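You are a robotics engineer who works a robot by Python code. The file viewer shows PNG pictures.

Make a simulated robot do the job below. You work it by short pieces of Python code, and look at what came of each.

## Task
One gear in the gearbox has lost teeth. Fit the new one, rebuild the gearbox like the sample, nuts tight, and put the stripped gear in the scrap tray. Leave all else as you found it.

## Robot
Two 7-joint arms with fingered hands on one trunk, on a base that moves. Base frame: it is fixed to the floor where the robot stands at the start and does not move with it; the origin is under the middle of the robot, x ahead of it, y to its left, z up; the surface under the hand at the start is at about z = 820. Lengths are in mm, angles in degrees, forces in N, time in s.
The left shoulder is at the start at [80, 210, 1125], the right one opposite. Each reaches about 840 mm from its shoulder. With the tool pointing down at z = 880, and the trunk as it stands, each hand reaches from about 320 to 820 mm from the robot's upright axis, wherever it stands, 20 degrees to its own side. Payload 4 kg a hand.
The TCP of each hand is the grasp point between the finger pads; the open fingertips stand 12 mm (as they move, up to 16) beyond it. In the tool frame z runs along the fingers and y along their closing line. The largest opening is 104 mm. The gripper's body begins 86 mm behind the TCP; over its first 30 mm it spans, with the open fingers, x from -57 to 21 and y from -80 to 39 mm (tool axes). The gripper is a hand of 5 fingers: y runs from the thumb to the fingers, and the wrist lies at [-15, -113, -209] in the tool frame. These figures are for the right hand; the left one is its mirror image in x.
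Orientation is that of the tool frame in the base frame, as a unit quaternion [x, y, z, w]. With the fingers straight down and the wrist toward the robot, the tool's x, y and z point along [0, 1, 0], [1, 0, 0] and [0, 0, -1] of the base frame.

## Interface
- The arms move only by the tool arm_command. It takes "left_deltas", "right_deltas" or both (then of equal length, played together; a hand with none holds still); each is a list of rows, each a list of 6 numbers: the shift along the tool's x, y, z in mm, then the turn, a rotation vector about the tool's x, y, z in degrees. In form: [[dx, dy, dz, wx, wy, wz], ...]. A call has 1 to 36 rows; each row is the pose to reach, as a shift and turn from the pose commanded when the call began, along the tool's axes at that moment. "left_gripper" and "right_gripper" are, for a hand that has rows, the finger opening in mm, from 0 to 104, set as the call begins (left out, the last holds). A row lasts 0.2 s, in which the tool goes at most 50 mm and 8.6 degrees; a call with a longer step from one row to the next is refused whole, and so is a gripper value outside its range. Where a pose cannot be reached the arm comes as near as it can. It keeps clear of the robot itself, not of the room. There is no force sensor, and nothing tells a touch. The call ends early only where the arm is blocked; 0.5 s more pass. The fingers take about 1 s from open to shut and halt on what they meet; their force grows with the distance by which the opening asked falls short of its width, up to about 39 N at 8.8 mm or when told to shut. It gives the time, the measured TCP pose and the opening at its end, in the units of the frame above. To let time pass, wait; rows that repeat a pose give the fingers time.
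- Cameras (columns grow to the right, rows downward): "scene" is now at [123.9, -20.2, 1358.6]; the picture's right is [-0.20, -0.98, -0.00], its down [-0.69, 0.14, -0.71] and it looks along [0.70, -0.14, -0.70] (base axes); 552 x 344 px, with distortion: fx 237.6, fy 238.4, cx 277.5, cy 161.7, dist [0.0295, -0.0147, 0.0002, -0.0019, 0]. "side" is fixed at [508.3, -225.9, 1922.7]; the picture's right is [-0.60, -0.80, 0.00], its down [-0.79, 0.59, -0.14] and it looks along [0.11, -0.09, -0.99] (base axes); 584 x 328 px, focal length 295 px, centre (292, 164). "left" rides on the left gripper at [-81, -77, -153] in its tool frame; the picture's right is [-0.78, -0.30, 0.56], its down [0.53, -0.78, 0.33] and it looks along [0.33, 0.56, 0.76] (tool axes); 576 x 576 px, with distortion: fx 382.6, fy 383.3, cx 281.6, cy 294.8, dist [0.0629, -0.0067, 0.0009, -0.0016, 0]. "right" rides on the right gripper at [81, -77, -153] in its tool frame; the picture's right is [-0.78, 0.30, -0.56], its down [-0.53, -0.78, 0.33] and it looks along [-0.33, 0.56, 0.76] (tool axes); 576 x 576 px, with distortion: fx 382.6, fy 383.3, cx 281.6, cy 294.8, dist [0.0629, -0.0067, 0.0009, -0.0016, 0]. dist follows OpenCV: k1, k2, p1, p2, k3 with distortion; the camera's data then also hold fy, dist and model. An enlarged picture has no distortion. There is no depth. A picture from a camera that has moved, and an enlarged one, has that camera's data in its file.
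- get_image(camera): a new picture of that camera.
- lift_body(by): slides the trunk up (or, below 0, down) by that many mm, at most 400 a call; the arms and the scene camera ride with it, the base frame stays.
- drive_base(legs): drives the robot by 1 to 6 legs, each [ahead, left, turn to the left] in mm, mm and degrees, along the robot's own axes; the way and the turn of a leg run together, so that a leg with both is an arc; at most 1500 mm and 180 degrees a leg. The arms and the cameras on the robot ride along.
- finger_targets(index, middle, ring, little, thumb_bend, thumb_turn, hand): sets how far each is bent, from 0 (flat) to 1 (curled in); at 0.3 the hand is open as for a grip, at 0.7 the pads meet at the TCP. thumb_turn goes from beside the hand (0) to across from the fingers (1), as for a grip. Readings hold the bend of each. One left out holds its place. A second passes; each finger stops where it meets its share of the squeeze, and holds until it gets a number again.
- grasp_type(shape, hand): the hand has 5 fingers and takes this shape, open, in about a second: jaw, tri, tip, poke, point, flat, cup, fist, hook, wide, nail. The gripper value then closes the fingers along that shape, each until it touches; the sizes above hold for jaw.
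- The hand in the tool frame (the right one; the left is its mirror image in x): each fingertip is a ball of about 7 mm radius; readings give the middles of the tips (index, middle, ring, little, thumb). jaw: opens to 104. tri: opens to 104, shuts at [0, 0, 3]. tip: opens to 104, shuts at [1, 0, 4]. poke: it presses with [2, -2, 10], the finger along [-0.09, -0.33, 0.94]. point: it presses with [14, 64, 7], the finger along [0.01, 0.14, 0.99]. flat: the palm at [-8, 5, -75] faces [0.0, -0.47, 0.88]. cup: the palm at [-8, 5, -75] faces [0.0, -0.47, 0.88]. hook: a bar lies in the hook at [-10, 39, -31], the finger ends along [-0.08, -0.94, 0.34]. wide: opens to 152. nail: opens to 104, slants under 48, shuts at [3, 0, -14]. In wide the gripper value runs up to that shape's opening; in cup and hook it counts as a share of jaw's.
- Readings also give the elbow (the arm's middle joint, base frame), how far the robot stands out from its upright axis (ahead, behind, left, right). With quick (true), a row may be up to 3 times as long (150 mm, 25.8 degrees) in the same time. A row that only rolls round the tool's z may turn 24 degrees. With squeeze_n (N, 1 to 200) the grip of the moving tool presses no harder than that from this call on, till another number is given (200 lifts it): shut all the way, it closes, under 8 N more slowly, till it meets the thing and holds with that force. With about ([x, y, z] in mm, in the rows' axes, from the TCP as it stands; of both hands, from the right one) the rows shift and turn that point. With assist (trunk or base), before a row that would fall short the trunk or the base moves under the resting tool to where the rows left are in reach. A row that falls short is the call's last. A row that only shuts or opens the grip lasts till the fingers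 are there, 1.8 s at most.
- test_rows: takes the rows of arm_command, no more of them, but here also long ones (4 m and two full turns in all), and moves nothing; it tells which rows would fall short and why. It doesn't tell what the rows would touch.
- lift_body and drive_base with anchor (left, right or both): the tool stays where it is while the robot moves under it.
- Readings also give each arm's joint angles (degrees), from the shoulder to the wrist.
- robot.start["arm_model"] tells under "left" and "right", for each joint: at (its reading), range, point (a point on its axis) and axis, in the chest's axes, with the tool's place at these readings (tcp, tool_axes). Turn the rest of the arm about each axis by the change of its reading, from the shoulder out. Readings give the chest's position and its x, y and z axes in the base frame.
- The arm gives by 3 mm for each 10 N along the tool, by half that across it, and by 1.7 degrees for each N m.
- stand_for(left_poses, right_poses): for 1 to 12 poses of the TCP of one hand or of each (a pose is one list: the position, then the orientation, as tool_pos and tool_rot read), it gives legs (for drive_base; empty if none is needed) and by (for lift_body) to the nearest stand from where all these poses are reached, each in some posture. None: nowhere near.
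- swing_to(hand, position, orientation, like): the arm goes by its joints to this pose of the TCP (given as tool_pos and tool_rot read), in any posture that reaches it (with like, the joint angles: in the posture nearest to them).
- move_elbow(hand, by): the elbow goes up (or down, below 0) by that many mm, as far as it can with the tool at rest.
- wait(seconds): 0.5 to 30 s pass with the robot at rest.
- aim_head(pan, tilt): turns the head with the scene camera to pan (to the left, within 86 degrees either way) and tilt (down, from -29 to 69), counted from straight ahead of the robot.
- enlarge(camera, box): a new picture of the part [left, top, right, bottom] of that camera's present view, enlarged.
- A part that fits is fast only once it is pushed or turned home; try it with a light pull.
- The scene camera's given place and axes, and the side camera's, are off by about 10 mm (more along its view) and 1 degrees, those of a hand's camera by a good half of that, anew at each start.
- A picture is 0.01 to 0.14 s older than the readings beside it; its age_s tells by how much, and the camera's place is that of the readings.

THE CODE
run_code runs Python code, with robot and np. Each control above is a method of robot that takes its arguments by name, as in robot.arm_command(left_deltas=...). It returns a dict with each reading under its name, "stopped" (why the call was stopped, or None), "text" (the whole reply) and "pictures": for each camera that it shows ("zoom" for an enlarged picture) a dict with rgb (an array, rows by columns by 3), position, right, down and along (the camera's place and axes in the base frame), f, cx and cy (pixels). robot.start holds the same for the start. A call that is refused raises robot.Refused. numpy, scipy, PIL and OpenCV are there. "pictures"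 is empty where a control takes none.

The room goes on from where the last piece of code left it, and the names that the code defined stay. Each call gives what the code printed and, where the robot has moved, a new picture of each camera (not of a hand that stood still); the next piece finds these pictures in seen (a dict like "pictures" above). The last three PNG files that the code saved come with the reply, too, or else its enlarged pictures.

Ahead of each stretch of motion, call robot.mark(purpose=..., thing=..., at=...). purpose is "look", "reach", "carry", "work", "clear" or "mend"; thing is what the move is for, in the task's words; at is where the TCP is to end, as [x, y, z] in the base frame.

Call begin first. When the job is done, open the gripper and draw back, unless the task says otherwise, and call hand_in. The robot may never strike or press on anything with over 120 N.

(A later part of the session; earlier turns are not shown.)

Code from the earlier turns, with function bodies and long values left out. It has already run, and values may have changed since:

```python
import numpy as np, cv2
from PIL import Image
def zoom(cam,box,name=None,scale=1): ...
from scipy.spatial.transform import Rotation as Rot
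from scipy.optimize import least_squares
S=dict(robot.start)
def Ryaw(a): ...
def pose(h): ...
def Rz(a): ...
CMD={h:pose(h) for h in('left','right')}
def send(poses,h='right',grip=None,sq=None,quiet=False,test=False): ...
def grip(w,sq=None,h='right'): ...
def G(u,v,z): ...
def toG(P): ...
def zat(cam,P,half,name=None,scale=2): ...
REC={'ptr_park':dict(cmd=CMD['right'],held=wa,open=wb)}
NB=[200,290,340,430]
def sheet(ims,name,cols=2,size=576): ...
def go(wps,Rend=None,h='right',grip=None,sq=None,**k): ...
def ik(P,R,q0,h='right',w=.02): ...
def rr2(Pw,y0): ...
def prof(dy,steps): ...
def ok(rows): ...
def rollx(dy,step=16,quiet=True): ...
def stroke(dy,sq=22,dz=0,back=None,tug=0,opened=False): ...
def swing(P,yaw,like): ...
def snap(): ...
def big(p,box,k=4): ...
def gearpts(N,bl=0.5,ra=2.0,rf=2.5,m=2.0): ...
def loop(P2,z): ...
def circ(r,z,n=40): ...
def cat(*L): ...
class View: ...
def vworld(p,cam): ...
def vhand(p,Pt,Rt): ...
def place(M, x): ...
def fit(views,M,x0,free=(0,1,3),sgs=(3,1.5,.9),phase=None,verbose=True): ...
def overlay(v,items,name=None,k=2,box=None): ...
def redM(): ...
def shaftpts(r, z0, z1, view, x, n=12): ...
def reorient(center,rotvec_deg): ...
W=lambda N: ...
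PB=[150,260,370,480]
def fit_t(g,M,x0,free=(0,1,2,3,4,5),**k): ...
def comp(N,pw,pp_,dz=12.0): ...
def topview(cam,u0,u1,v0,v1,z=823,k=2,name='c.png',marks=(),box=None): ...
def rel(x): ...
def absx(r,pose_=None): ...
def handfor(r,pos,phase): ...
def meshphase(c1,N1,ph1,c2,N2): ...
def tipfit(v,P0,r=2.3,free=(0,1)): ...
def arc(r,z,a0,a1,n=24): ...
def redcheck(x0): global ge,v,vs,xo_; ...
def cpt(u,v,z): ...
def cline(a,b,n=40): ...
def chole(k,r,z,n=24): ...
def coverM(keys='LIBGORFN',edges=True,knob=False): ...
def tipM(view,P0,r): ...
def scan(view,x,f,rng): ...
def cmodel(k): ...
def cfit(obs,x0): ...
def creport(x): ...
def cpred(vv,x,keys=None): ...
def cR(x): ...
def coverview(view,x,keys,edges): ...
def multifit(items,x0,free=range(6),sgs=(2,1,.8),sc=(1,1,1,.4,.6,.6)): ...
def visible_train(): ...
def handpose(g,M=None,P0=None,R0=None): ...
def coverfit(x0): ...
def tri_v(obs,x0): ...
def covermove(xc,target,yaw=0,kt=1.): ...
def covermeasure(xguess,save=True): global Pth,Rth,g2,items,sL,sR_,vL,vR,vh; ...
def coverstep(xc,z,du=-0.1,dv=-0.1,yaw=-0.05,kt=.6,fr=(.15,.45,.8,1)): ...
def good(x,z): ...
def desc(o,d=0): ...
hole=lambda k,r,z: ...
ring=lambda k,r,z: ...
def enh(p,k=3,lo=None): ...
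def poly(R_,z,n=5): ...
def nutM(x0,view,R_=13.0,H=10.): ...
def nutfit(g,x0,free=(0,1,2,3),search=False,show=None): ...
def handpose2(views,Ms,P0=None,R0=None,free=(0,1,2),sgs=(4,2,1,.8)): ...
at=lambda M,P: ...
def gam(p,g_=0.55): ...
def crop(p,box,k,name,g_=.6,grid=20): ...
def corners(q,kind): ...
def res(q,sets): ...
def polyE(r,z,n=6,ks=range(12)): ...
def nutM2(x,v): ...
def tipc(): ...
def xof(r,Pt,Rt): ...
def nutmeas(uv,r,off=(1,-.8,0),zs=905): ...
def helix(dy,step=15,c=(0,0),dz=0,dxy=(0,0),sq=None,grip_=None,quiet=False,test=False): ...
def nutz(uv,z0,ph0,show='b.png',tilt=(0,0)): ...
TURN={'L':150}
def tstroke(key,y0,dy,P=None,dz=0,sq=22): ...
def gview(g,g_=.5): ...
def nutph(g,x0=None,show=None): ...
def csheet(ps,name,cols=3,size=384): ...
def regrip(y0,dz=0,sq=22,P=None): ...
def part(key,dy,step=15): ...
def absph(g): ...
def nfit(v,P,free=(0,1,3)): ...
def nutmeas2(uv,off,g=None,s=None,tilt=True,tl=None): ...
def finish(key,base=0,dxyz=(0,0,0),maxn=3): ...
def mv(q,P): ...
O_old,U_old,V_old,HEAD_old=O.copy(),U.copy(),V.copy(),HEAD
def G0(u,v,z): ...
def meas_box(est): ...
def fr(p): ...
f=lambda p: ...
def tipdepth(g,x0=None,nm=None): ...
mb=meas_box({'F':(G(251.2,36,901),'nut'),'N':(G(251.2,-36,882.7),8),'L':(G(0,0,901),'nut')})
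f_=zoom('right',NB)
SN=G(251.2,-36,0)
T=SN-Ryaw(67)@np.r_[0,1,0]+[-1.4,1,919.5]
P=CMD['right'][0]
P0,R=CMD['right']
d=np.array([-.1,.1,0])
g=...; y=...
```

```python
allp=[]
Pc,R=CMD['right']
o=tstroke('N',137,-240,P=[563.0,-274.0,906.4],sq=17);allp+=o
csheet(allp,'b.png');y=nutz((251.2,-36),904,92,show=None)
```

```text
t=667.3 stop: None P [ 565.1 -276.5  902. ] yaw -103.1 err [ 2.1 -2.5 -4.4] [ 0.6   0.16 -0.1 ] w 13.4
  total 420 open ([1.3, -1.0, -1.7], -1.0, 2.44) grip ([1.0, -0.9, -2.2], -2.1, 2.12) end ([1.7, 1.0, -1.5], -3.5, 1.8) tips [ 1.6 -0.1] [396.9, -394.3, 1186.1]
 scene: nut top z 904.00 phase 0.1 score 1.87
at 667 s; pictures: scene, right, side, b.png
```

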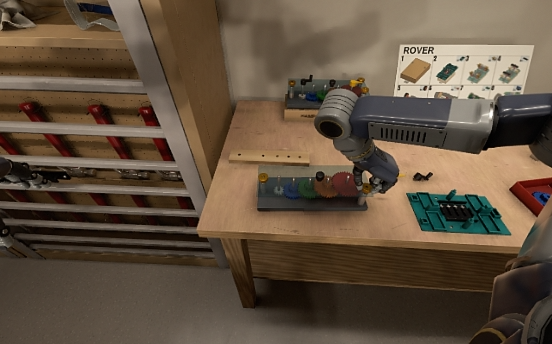

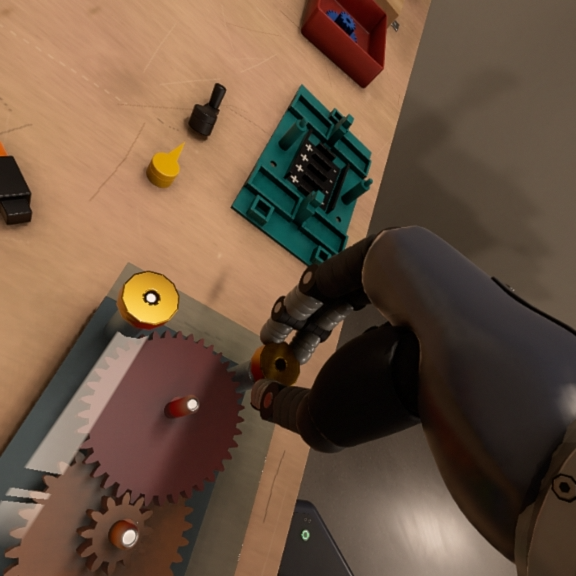

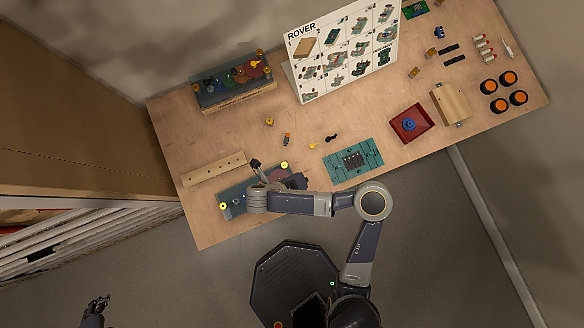

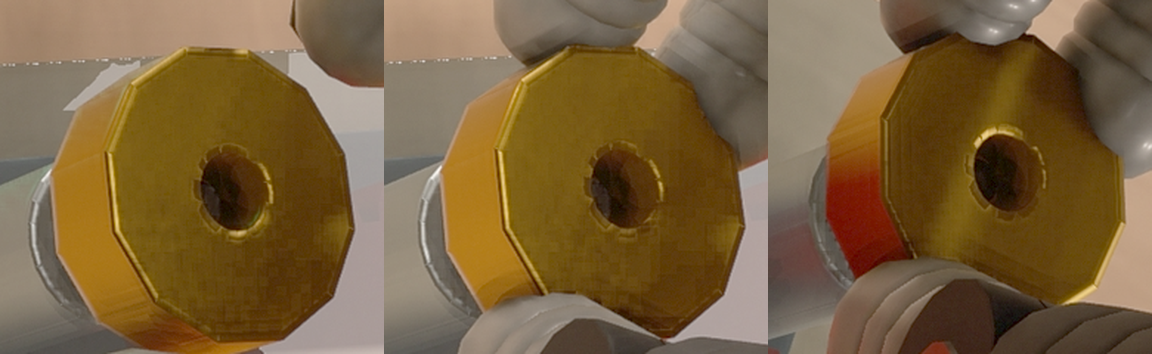

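```python
allp=[]
for k in range(4):
    P=CMD['right'][0]+([.4,-.9,-.5] if k==0 else [0,0,-.67])
    o=tstroke('N',135,-240,P=P,sq=17);allp+=o
    if S['right_gripper_width']<11 or abs(tipc()[0][0])>3.2: break
csheet(allp,'b.png');y=nutz((251.2,-36),901.5,92,show=None);tipdepth(allp[-1]);
```

```text
t=677.3 stop: None P [ 565.7 -276.   903. ] yaw -105.3 err [ 2.3 -1.1 -2.9] [ 0.63  0.38 -0.29] w 16.9
  total 660 open ([1.4, -0.6, -1.0], -4.6, 2.43) grip ([0.5, 0.1, -1.8], -5.2, 2.0) end ([0.8, 0.6, -1.6], -1.2, 1.85) tips [-2.   0.3] [397.6, -394.1, 1181.0]
t=688.3 stop: None P [ 564.4 -276.2  901.7] yaw -104.8 err [ 1.   -1.3  -3.53] [0.64 0.49 0.18] w 14.7
  total 900 open ([0.6, -0.0, -1.2], -0.8, 2.48) grip ([0.6, 0.4, -1.0], -2.6, 2.09) end ([2.6, -0.0, -1.8], -2.7, 1.93) tips [ 1.2 -1.2] [394.6, -391.3, 1188.9]
t=698.2 stop: None P [ 564.9 -276.8  901.7] yaw -104.8 err [ 1.5  -1.9  -2.86] [0.51 0.39 0.18] w 16.8
  total 1140 open ([0.2, 0.5, -1.1], -2.6, 2.46) grip ([0.5, 0.8, -1.0], -3.0, 2.08) end ([1.4, 0.5, -1.6], -2.3, 1.89) tips [-0.2 -0.6] [399.0, -393.8, 1182.8]
t=708.4 stop: None P [ 566.2 -277.5  901. ] yaw -105.3 err [ 2.8  -2.6  -2.89] [ 0.63  0.38 -0.29] w 16.0
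  total 1380 open ([0.2, 0.3, -0.5], -3.8, 2.5) grip ([0.7, -0.1, -1.1], -3.5, 2.13) end ([1.8, 0.1, -1.7], 5.5, 1.82) tips [-1.2 -0.4] [398.4, -393.2, 1187.2]
 scene: nut top z 901.30 phase 25.2 score 1.96
tip below top 2.15 score 1.79 [1.8, 0.1, -1.7] 5.5
at 708 s; pictures: scene, side, b.png
```

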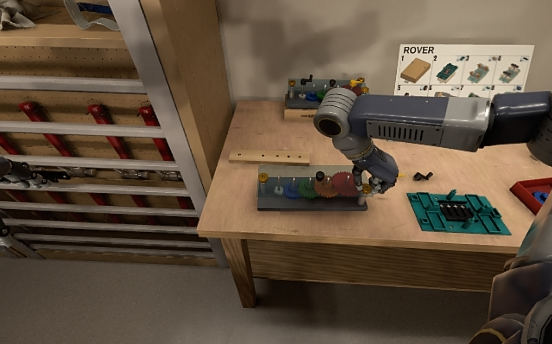

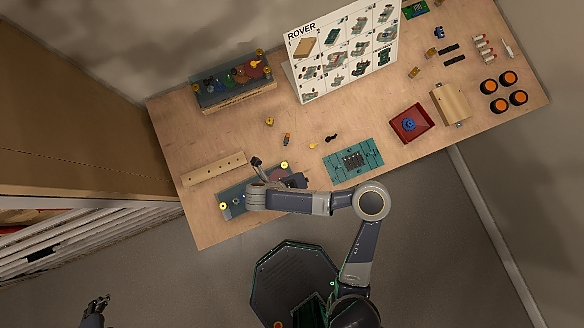

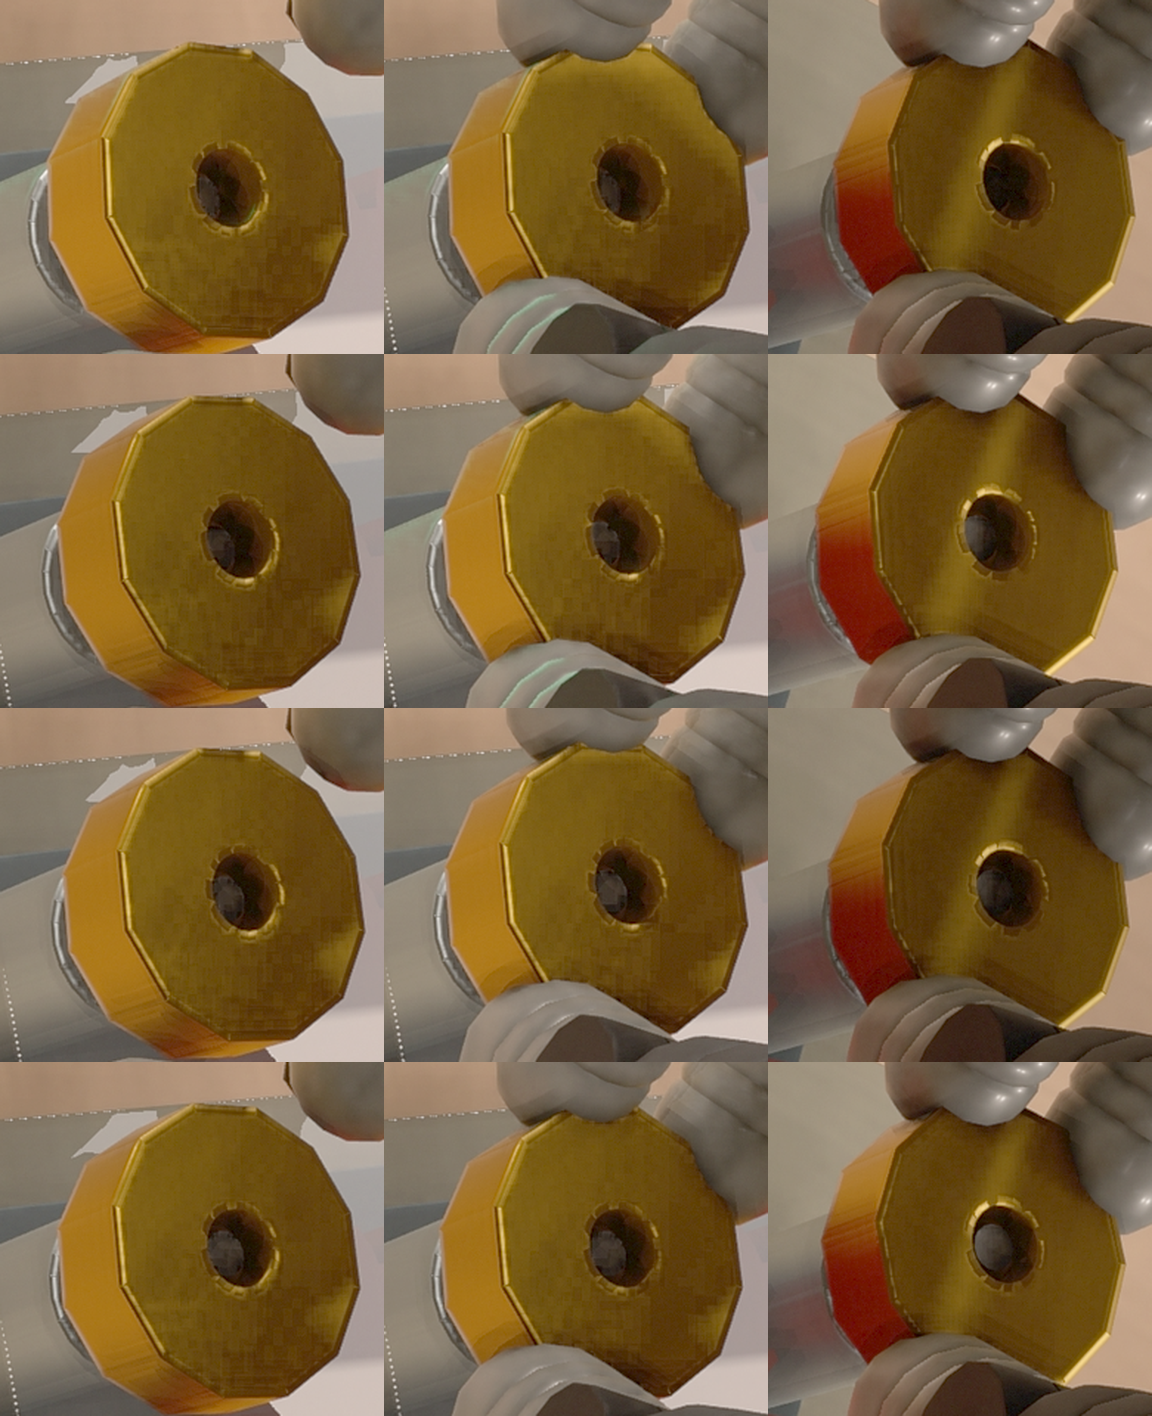

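```python
o=regrip(50,dz=-.3,sq=24);ph0=nutph(o[1])[1];lag=0
for dy in(-60,-30,-25,-20,-20):
    g,r=part('N',dy,12);o.append(g);lag+=(r[1]-ph0+8)%30-8;ph0=r[1];print('  lag',lag)
    if abs(r[0][0])>2.2 or lag>22: break
csheet(o,'b.png',4,300);tipdepth(o[-1]);
```

```text
open ([1.2, 0.1, -2.0], -0.7, 2.2) grip ([0.8, 0.1, -3.2], -0.2, 1.78) w 17.4
t=715.5 stop: None P [ 564.3 -275.7  900.8] yaw -10.1 err [ 0.9  -0.8  -2.79] [ 0.82  0.09 -0.07] w 16.1
  total 1440 ([0.2, 0.2, -2.0], 9.0, 2.02) [[8.6, 13.3, 4.0], [-8.7, 15.0, 3.2], [-0.2, -17.9, 2.5]]
  lag 9.2
t=716.8 stop: None P [ 566.  -275.   900.7] yaw -39.8 err [ 2.6  -0.1  -2.89] [0.93 0.18 0.16] w 15.8
  total 1470 ([0.3, -0.4, -2.7], 13.1, 2.07) [[8.3, 13.6, 2.6], [-8.0, 14.4, 3.3], [-0.2, -17.9, 2.5]]
  lag 13.299999999999999
t=718.0 stop: None P [ 565.7 -276.   900.9] yaw -64.9 err [ 2.3  -1.1  -2.69] [0.85 0.42 0.07] w 15.8
  total 1495 ([-0.3, -0.5, -2.5], 14.9, 1.94) [[7.7, 12.5, 2.7], [-8.0, 14.4, 3.3], [-0.2, -17.9, 2.5]]
  lag 15.1
t=719.1 stop: None P [ 566.7 -276.3  901.6] yaw -84.8 err [ 3.3  -1.4  -1.99] [0.45 0.13 0.16] w 15.6
  total 1515 ([-1.0, -0.0, -1.4], -10.8, 1.8) [[9.9, 11.2, 3.0], [-8.0, 14.4, 3.3], [-0.2, -17.9, 2.5]]
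  lag 19.4
t=720.0 stop: None P [ 566.7 -276.7  901.5] yaw -104.8 err [ 3.3  -1.8  -2.09] [0.37 0.18 0.18] w 16.1
  total 1535 ([-1.5, 1.3, 0.2], -9.6, 1.71) [[9.9, 11.2, 3.0], [-8.2, 15.8, 4.3], [0.5, -17.6, 2.0]]
  lag 20.6
tip below top 1.55 score 1.77 [-1.5, 1.3, 0.2] -9.6
at 720 s; pictures: scene, side, b.png
```

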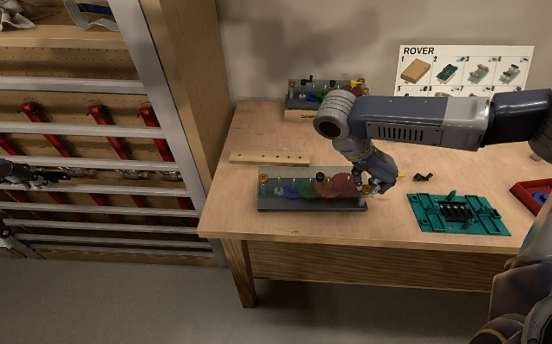

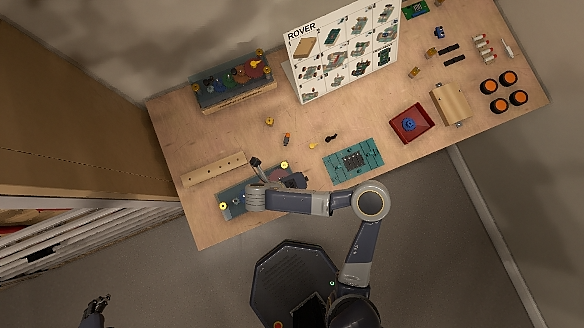

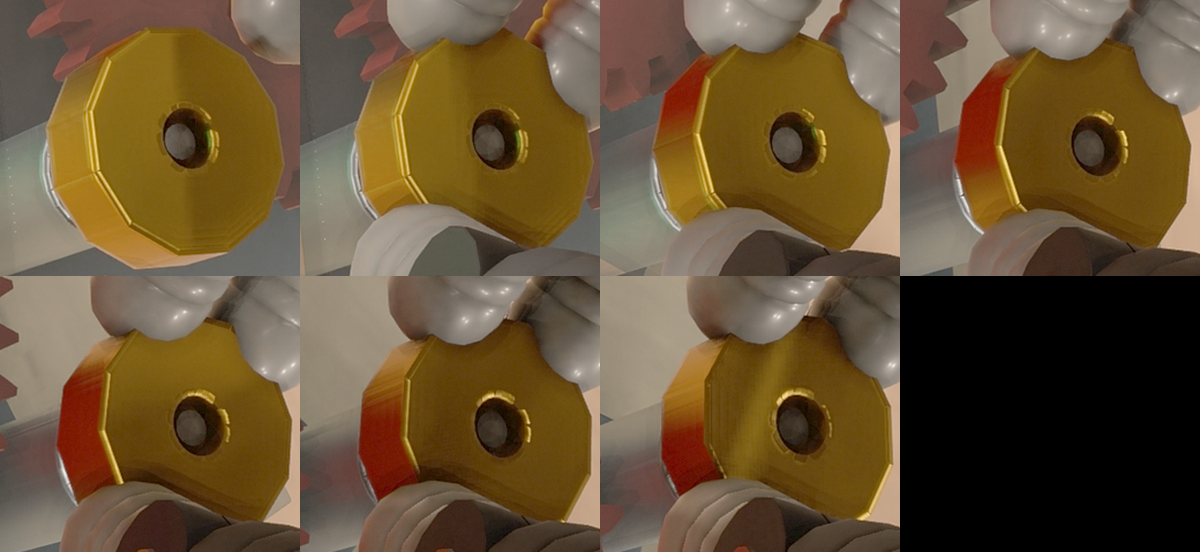

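```python
o=regrip(5,dz=-.2,sq=27);ph0=nutph(o[1])[1];lag=0;print(absph(o[1]),[S['right_fingertips'][i] for i in(0,1,4)])
for dy in(-20,-20,-20):
    g,r=part('N',dy,10);o.append(g);lag+=(r[1]-ph0+5)%30-5;ph0=r[1];print('  lag',lag)
    if abs(r[0][0])>2.2 or lag>22: break
csheet(o,'b.png',4,300);tipdepth(o[-1]);
```

```text
open ([1.0, 0.6, -0.9], 3.3, 2.34) grip ([1.7, -0.3, -3.3], 2.5, 1.97) w 18.2
(np.float64(7.1), ([1.7, -0.3, -3.3], 2.5, 1.97)) [[8.7, 14.8, 4.7], [-8.2, 14.6, 4.3], [0.9, -17.3, 3.0]]
t=726.1 stop: None P [ 565.8 -272.7  900.8] yaw -14.9 err [ 2.4   2.2  -2.59] [1.03 0.35 0.14] w 14.6
  total 1555 ([-1.6, 0.6, -2.3], -8.7, 1.95) [[9.0, 12.0, 2.5], [-8.9, 15.8, 3.7], [-4.8, -15.9, 1.7]]
  lag 18.8
t=727.2 stop: None P [ 564.3 -275.3  899.2] yaw -34.6 err [ 0.9  -0.4  -4.19] [0.81 0.42 0.44] w 12.6
  total 1575 ([-0.0, 0.4, -3.1], 11.5, 2.12) [[10.7, 9.7, 2.7], [-8.9, 15.4, 4.2], [-6.5, -14.4, 1.7]]
  lag 39.0
tip below top 1.90 score 2.27 [-0.0, 0.4, -3.1] 11.5
at 727 s; pictures: scene, right, side, b.png
```

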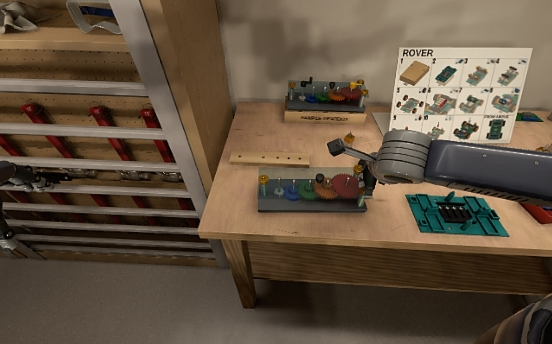

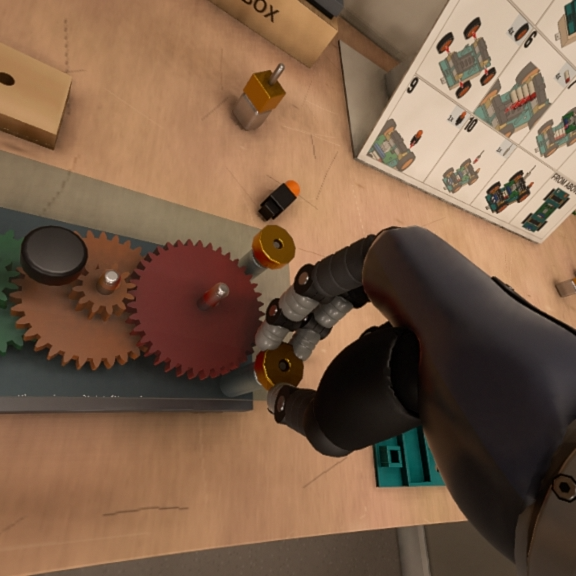

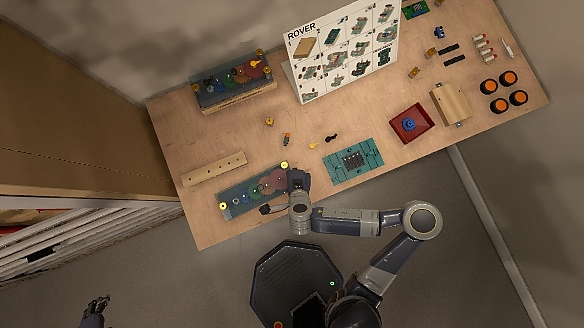

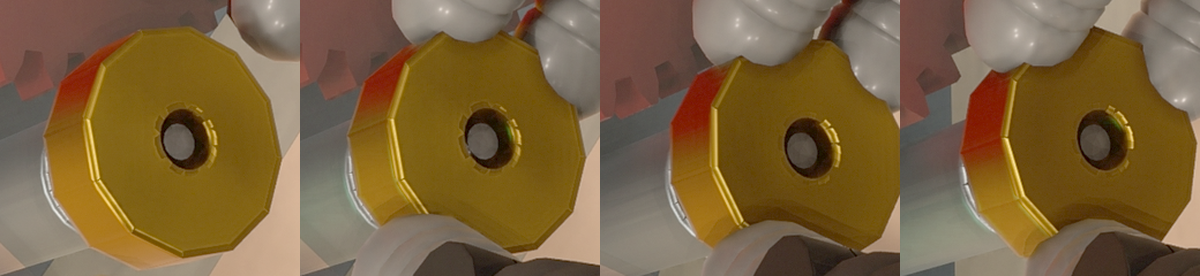

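```python
P=CMD['right'][0]
robot.mark(purpose='clear',thing='near right nut',at=[float(a) for a in P+[0,0,20]])
send([CMD['right']],grip=34,sq=18,quiet=True);e=zoom('right',NB);print('open',absph(e));REC['N_final']=e;tipdepth(e)
T=np.array([639.5,-417.4,866])
robot.mark(purpose='reach',thing='pointer',at=[639.5,-417.4,839])
go([P+[0,0,35],[T[0],T[1],925],T],-14,rs=(.1,.7),vmax=32,rnd=20)
print(S['right_joint angles'],S['right_elbow'])
g=zoom('right',PB,'a.png',2);s=zat('scene',G0(410,88,835),30,'b.png',2);d=zat('side',G0(410,88,835),25,'c.png',2)
print(desc(REC['ptr_park']),desc(REC['crank_grip']),desc(REC['crank_park']),desc(REC['crank_v']))
```

```text
open (np.float64(7.4), ([2.1, 0.4, -3.3], 12.2, 2.65))
tip below top 1.90 score 2.22 [2.1, 0.4, -3.3] 12.2
t=731.2 stop: None P [ 640.6 -418.3  859.2] yaw -14.0 err [ 1.1 -0.9 -6.8] [0.9  0.71 0.03] w 35.1
[78.3, 86.8, -96.9, 87.4, 70.0, -50.1, 30.8] [238.1, -476.3, 1107.0]
{'cmd': [[640.6, -417.9, 835.9], 'ndarray'], 'held': 'pic', 'open': 'pic'} {'cmd': [[639.3, -73.2, 906.0], 'ndarray'], 'open': 'pic', 'held': 'pic'} {'cmd': [[624.4, -481.4, 834.3], 'ndarray'], 'held': 'pic', 'open': 'pic'} {'cmd': [[699.3, -472.9, 872.0], 'ndarray'], 'h': 'pic', 'p': 'pic', 's': 'pic', 'd': 'pic'}
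at 731 s; pictures: scene, right, side, a.png, b.png, c.png
```

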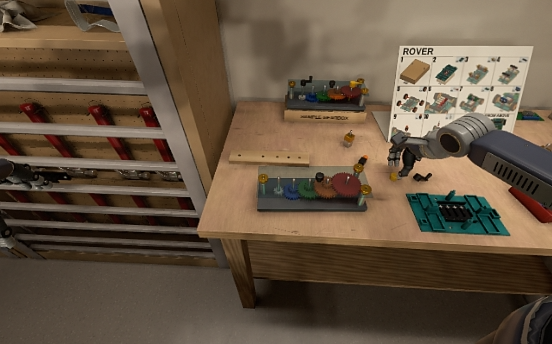

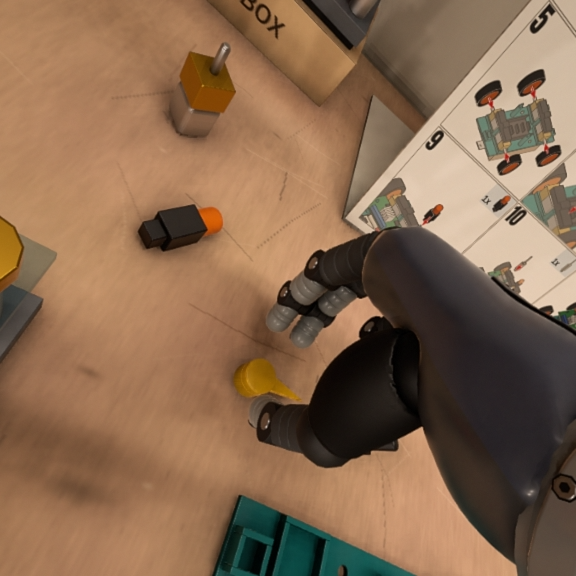

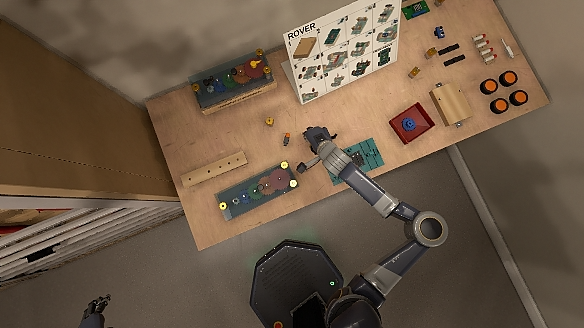

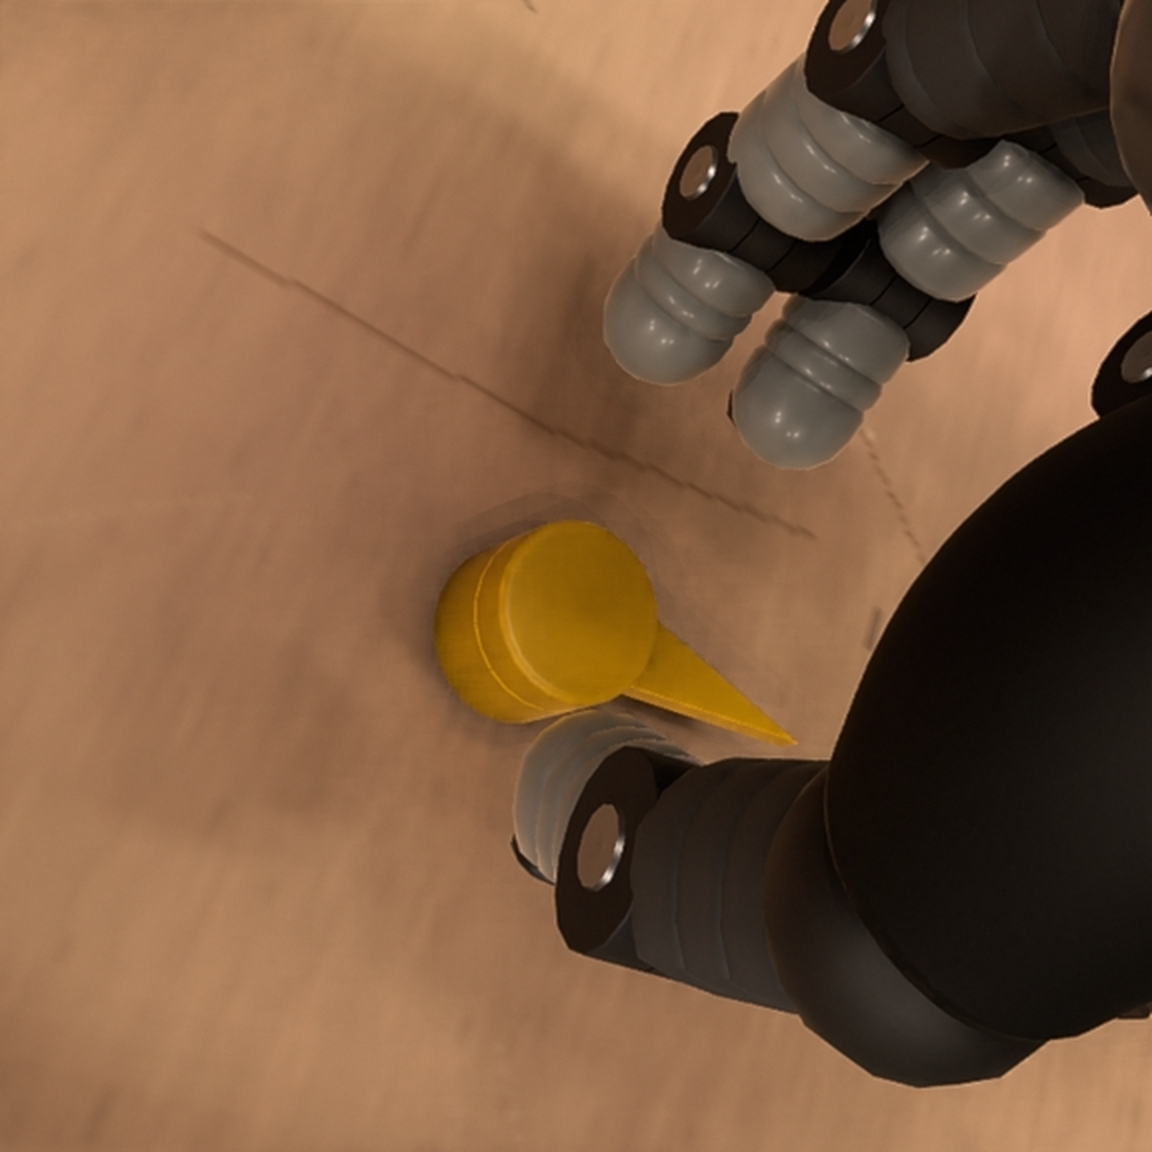

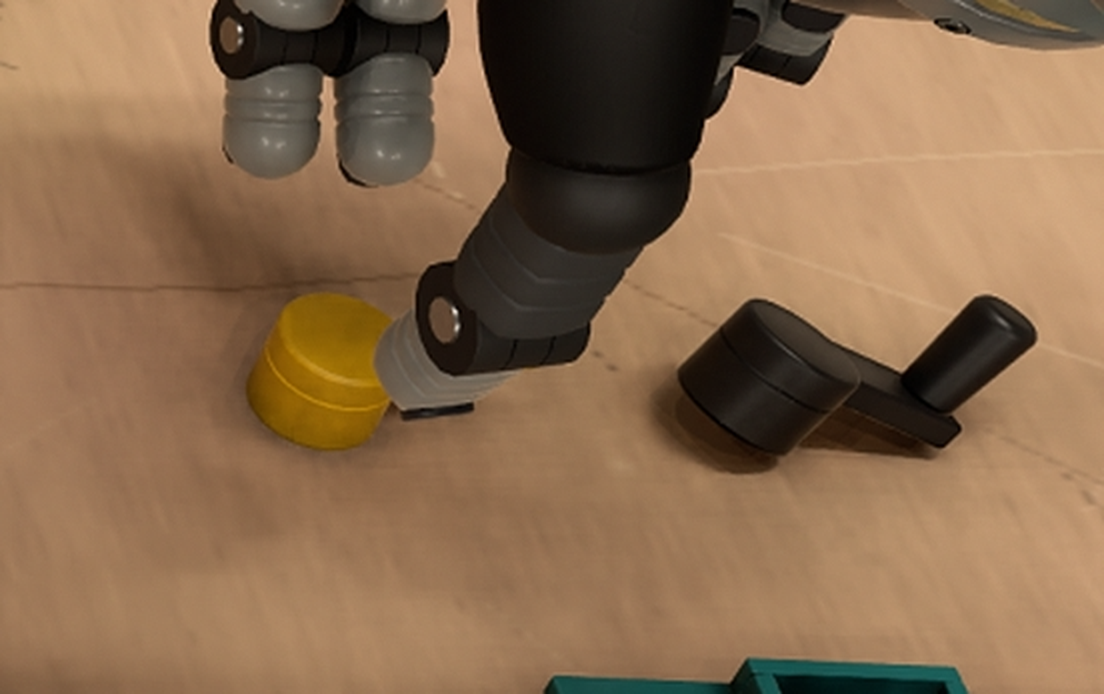

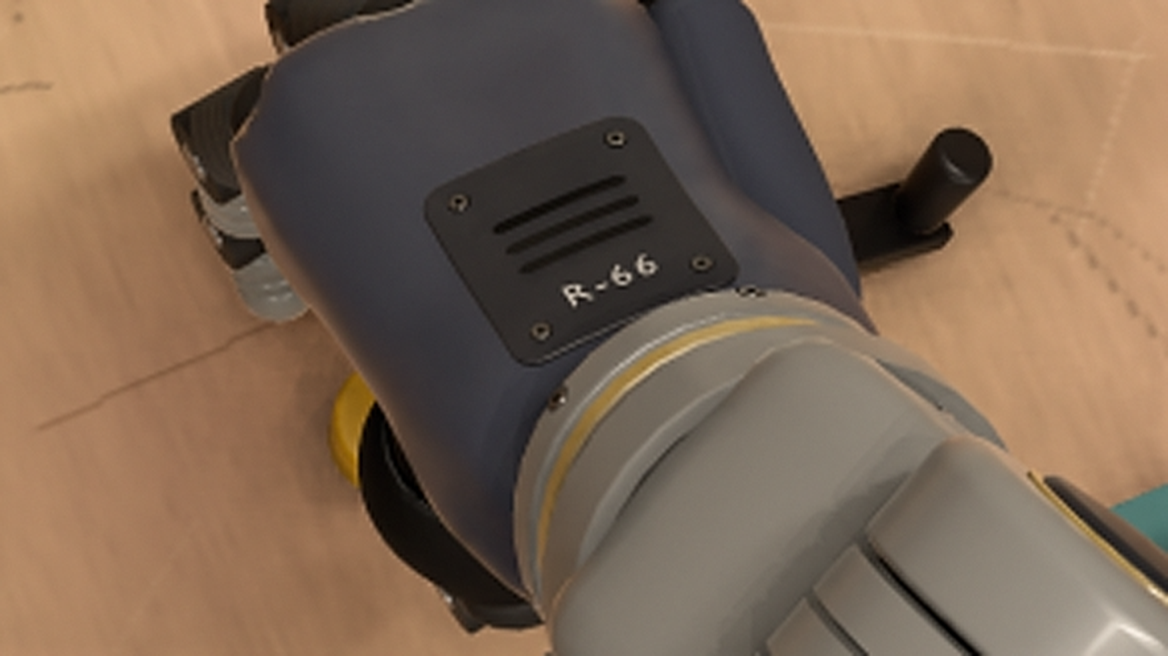

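```python
Pc,Rc0=CMD['right'];Pr,Rr=pose('right')
CMD['right']=(Pr.copy(),Rot.from_rotvec(np.radians([.88,.62,0])).as_matrix()@Rc0)
def hubM(x,v,r=9.5,H=15,seam=6,c=.5,arcw=80):
    Rp=Rot.from_rotvec(np.radians([x[4],x[5],0])).as_matrix()@Rz(x[3]);C=Rp.T@(v.P-x[:3]);a=np.degrees(np.arctan2(C[1],C[0]))
    L=[arc(r-c,0,a-90,a+90,20),arc(r,-c,a+100,a+260,20),arc(r,-seam,a-arcw,a+arcw,20),arc(r,-H+c,a-arcw,a+arcw,20)]
    for sg in(-1,1):
        b=np.radians(a+sg*89);z=np.linspace(-1.5,-H+1.5,8);L.append((np.c_[np.full(8,r*np.cos(b)),np.full(8,r*np.sin(b)),z],np.tile([0,0,1.],(8,1))))
    return cat(*L)
vs=vworld(gview(s,.7),'scene');vg=vhand(gview(g,.7),*CMD['right'])
x0=np.r_[G0(375,88,836),0,0,0]
ys=fit([vs],hubM(x0,vs),x0,free=(0,1),sgs=(8,4,2,1.2));yg=fit([vg],hubM(x0,vg),x0,free=(0,1),sgs=(8,4,2,1.2));print(ys,yg)
a=overlay(vg,[place(hubM(yg,vg),yg)[0]],box=(400,480,720,760));b=overlay(vs,[place(hubM(ys,vs),ys)[0]],box=(160,230,480,510))
Image.fromarray(cv2.resize(np.hstack([a,b]),None,fx=2,fy=2,interpolation=cv2.INTER_CUBIC)).save('a.png')
sheet([gam(REC[k][j],.7) for k in('ptr_park','crank_grip','crank_park') for j in('held','open')],'b.png',2,500)
```

```text
fit G [377.49  64.09 836.  ] phase 0.00 tilt [0. 0.] score 1.674
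fit G [378.78  66.01 836.  ] phase 0.00 tilt [0. 0.] score 1.611
[ 639.09 -417.99  836.      0.      0.      0.  ] [ 640.74 -419.62  836.      0.      0.      0.  ]
at 731 s; pictures: a.png, b.png
```

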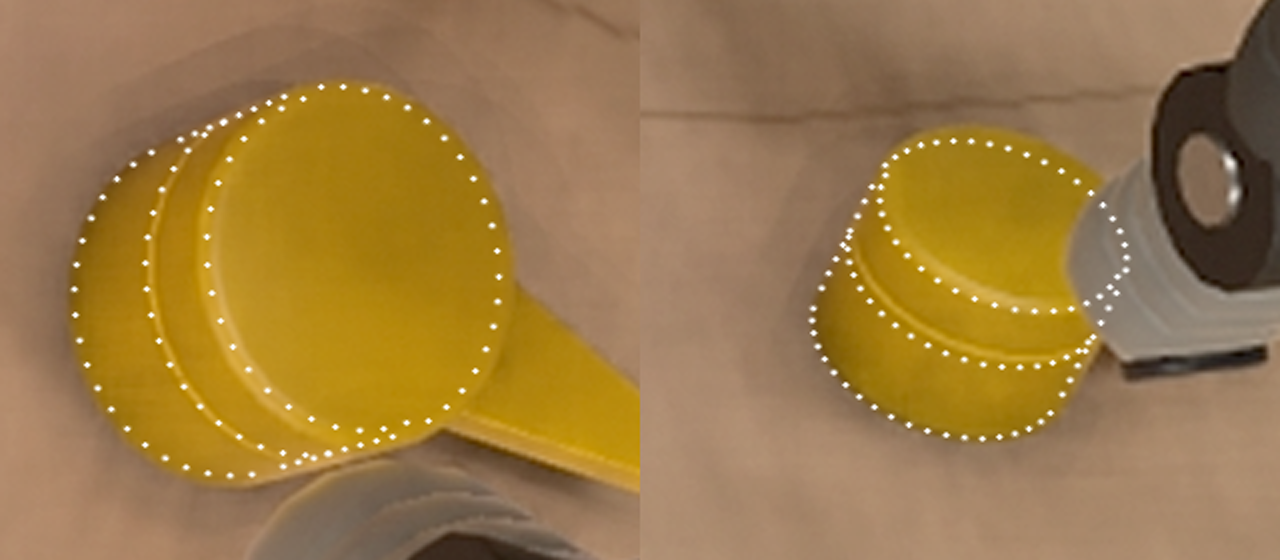

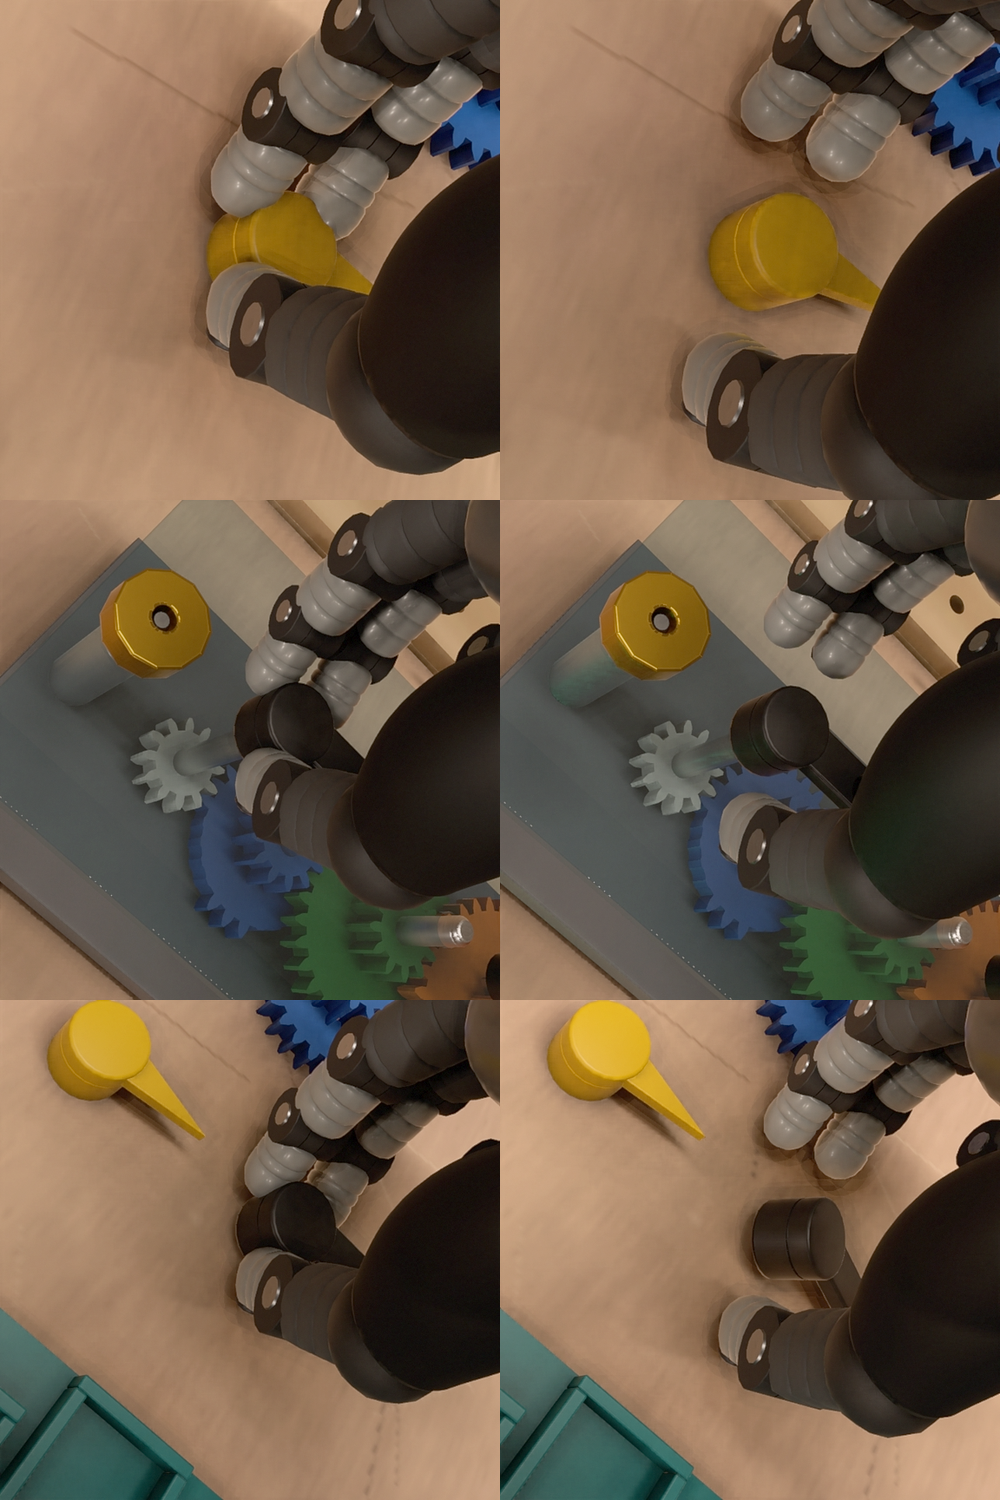

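```python
best=[]
for r_ in(9.5,9.75,10,10.25):
  for H in(14,15,16):
    for sm in(5,5.5,6):
        x=np.r_[ys[:2],821+H,0,0,0];M1=hubM(x,vs,r_,H,sm,.7);a=fit([vs],M1,x,free=(0,1),sgs=(2,1.2),verbose=False)
        x=np.r_[yg[:2],821+H,0,0,0];M2=hubM(x,vg,r_,H,sm,.7);b=fit([vg],M2,x,free=(0,1),sgs=(2,1.),verbose=False)
        best.append((vs.score(*place(M1,a),1.2)+vg.score(*place(M2,b),1.),r_,H,sm,a,b))
best.sort(key=lambda t:-t[0])
for b in best[:6]: print(np.round(b[:4],2),b[4][:3],b[5][:3])
_,r_,H,sm,ys,yg=best[0]
a=overlay(vg,[place(hubM(yg,vg,r_,H,sm,.7),yg)[0]],box=(400,480,720,760));b=overlay(vs,[place(hubM(ys,vs,r_,H,sm,.7),ys)[0]],box=(160,230,480,510))
Image.fromarray(cv2.resize(np.hstack([a,b]),None,fx=2,fy=2,interpolation=cv2.INTER_CUBIC)).save('a.png')
tip=tri_v([(vg,(795,742))],np.r_[ys[:2]+36*U_old[:2],833]) if False else None
P_,d_=vg.P,None
sol=least_squares(lambda p:(vg.proj(np.r_[p,833.5][None])[0]+.5)*2-.5-np.array([795,742]),ys[:2]+36*U_old[:2]).x;dv=sol-yg[:2];print('arm',np.linalg.norm(dv),np.degrees(np.arctan2(dv[1],dv[0])))
```

```text
[ 3.54 10.   15.    5.  ] [ 639.09 -418.51  836.  ] [ 640.55 -419.76  836.  ]
[ 3.51 10.25 15.    5.  ] [ 639.26 -418.69  836.  ] [ 640.62 -419.94  836.  ]
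[ 3.5 10.  16.   5.5] [ 638.71 -418.03  837.  ] [ 640.46 -419.53  837.  ]
[ 3.5 10.  15.   6. ] [ 639.12 -418.52  836.  ] [ 640.56 -419.77  836.  ]
[ 3.5 10.  15.   5.5] [ 639.38 -418.73  836.  ] [ 640.5  -419.54  836.  ]
[ 3.48  9.75 16.    6.  ] [ 639.5  -418.92  837.  ] [ 640.62 -419.87  837.  ]
arm 32.330461054882335 -103.51927644721975
at 731 s; pictures: a.png
```

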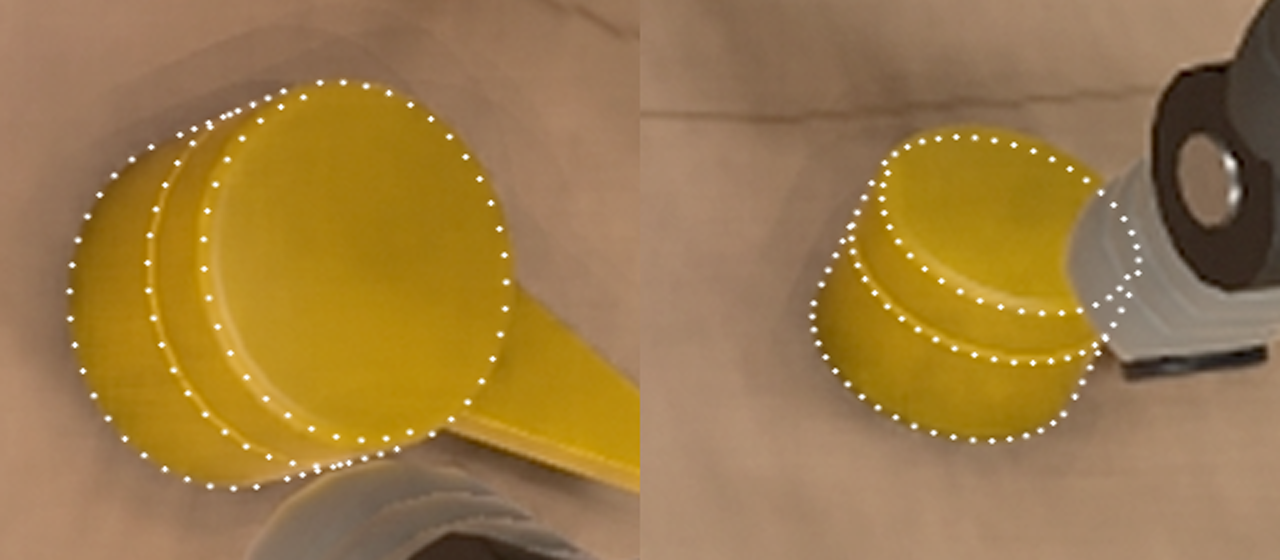

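```python
HUB=dict(r=10,H=16,seam=6,c=.7)
CMD['right']=(CMD['right'][0]+[-1.3,1.0,0],CMD['right'][1])
go([[638.2,-418.2,834.8]],-14)
def hubtool(g,x0=(0.5,0,2.2),free=(0,1,2),show=None):
    R0=Ryaw(0);v=vhand(gview(g),np.zeros(3),R0);x=np.r_[x0,0,0,0.];M=hubM(x,v,**HUB)
    y=fit([v],M,x,free=(0,1),sgs=(6,3),verbose=False);y=fit([v],M,y,free=free,sgs=(2,1),verbose=False)
    if show: overlay(v,[place(M,y)[0]],show)
    print(' hub in tool',np.round(y[:3]@R0,1),'tilt',np.round(y[4:],1),'score %.2f'%v.score(*place(M,y),1.));return y
e=zoom('right',NB);y=hubtool(e,show='a.png')
if np.abs(y[:2]).max()<3:
    grip(0,18);f_=zoom('right',NB,'b.png',2);print(tipc())
```

```text
t=732.2 stop: None P [ 638.8 -419.5  835.8] yaw -13.8 err [ 0.6 -1.3  1. ] [ 0.32 -0.04  0.19] w 35.1
 hub in tool [-1.1  2.8 -1.2] tilt [0. 0.] score 1.64
t=733.7 stop: None P [ 639.1 -419.3  836.3] yaw -13.8 err [ 0.9 -1.1  1.5] [ 0.32 -0.04  0.19] w 12.9
 tips [9.1, 9.9, 4.7] [-9.7, 11.4, 3.6] [0.7, -19.3, 2.7]
(array([-1.38, -2.89]), np.float64(16.53813744827393))
at 734 s; pictures: scene, right, side, a.png, b.png
```

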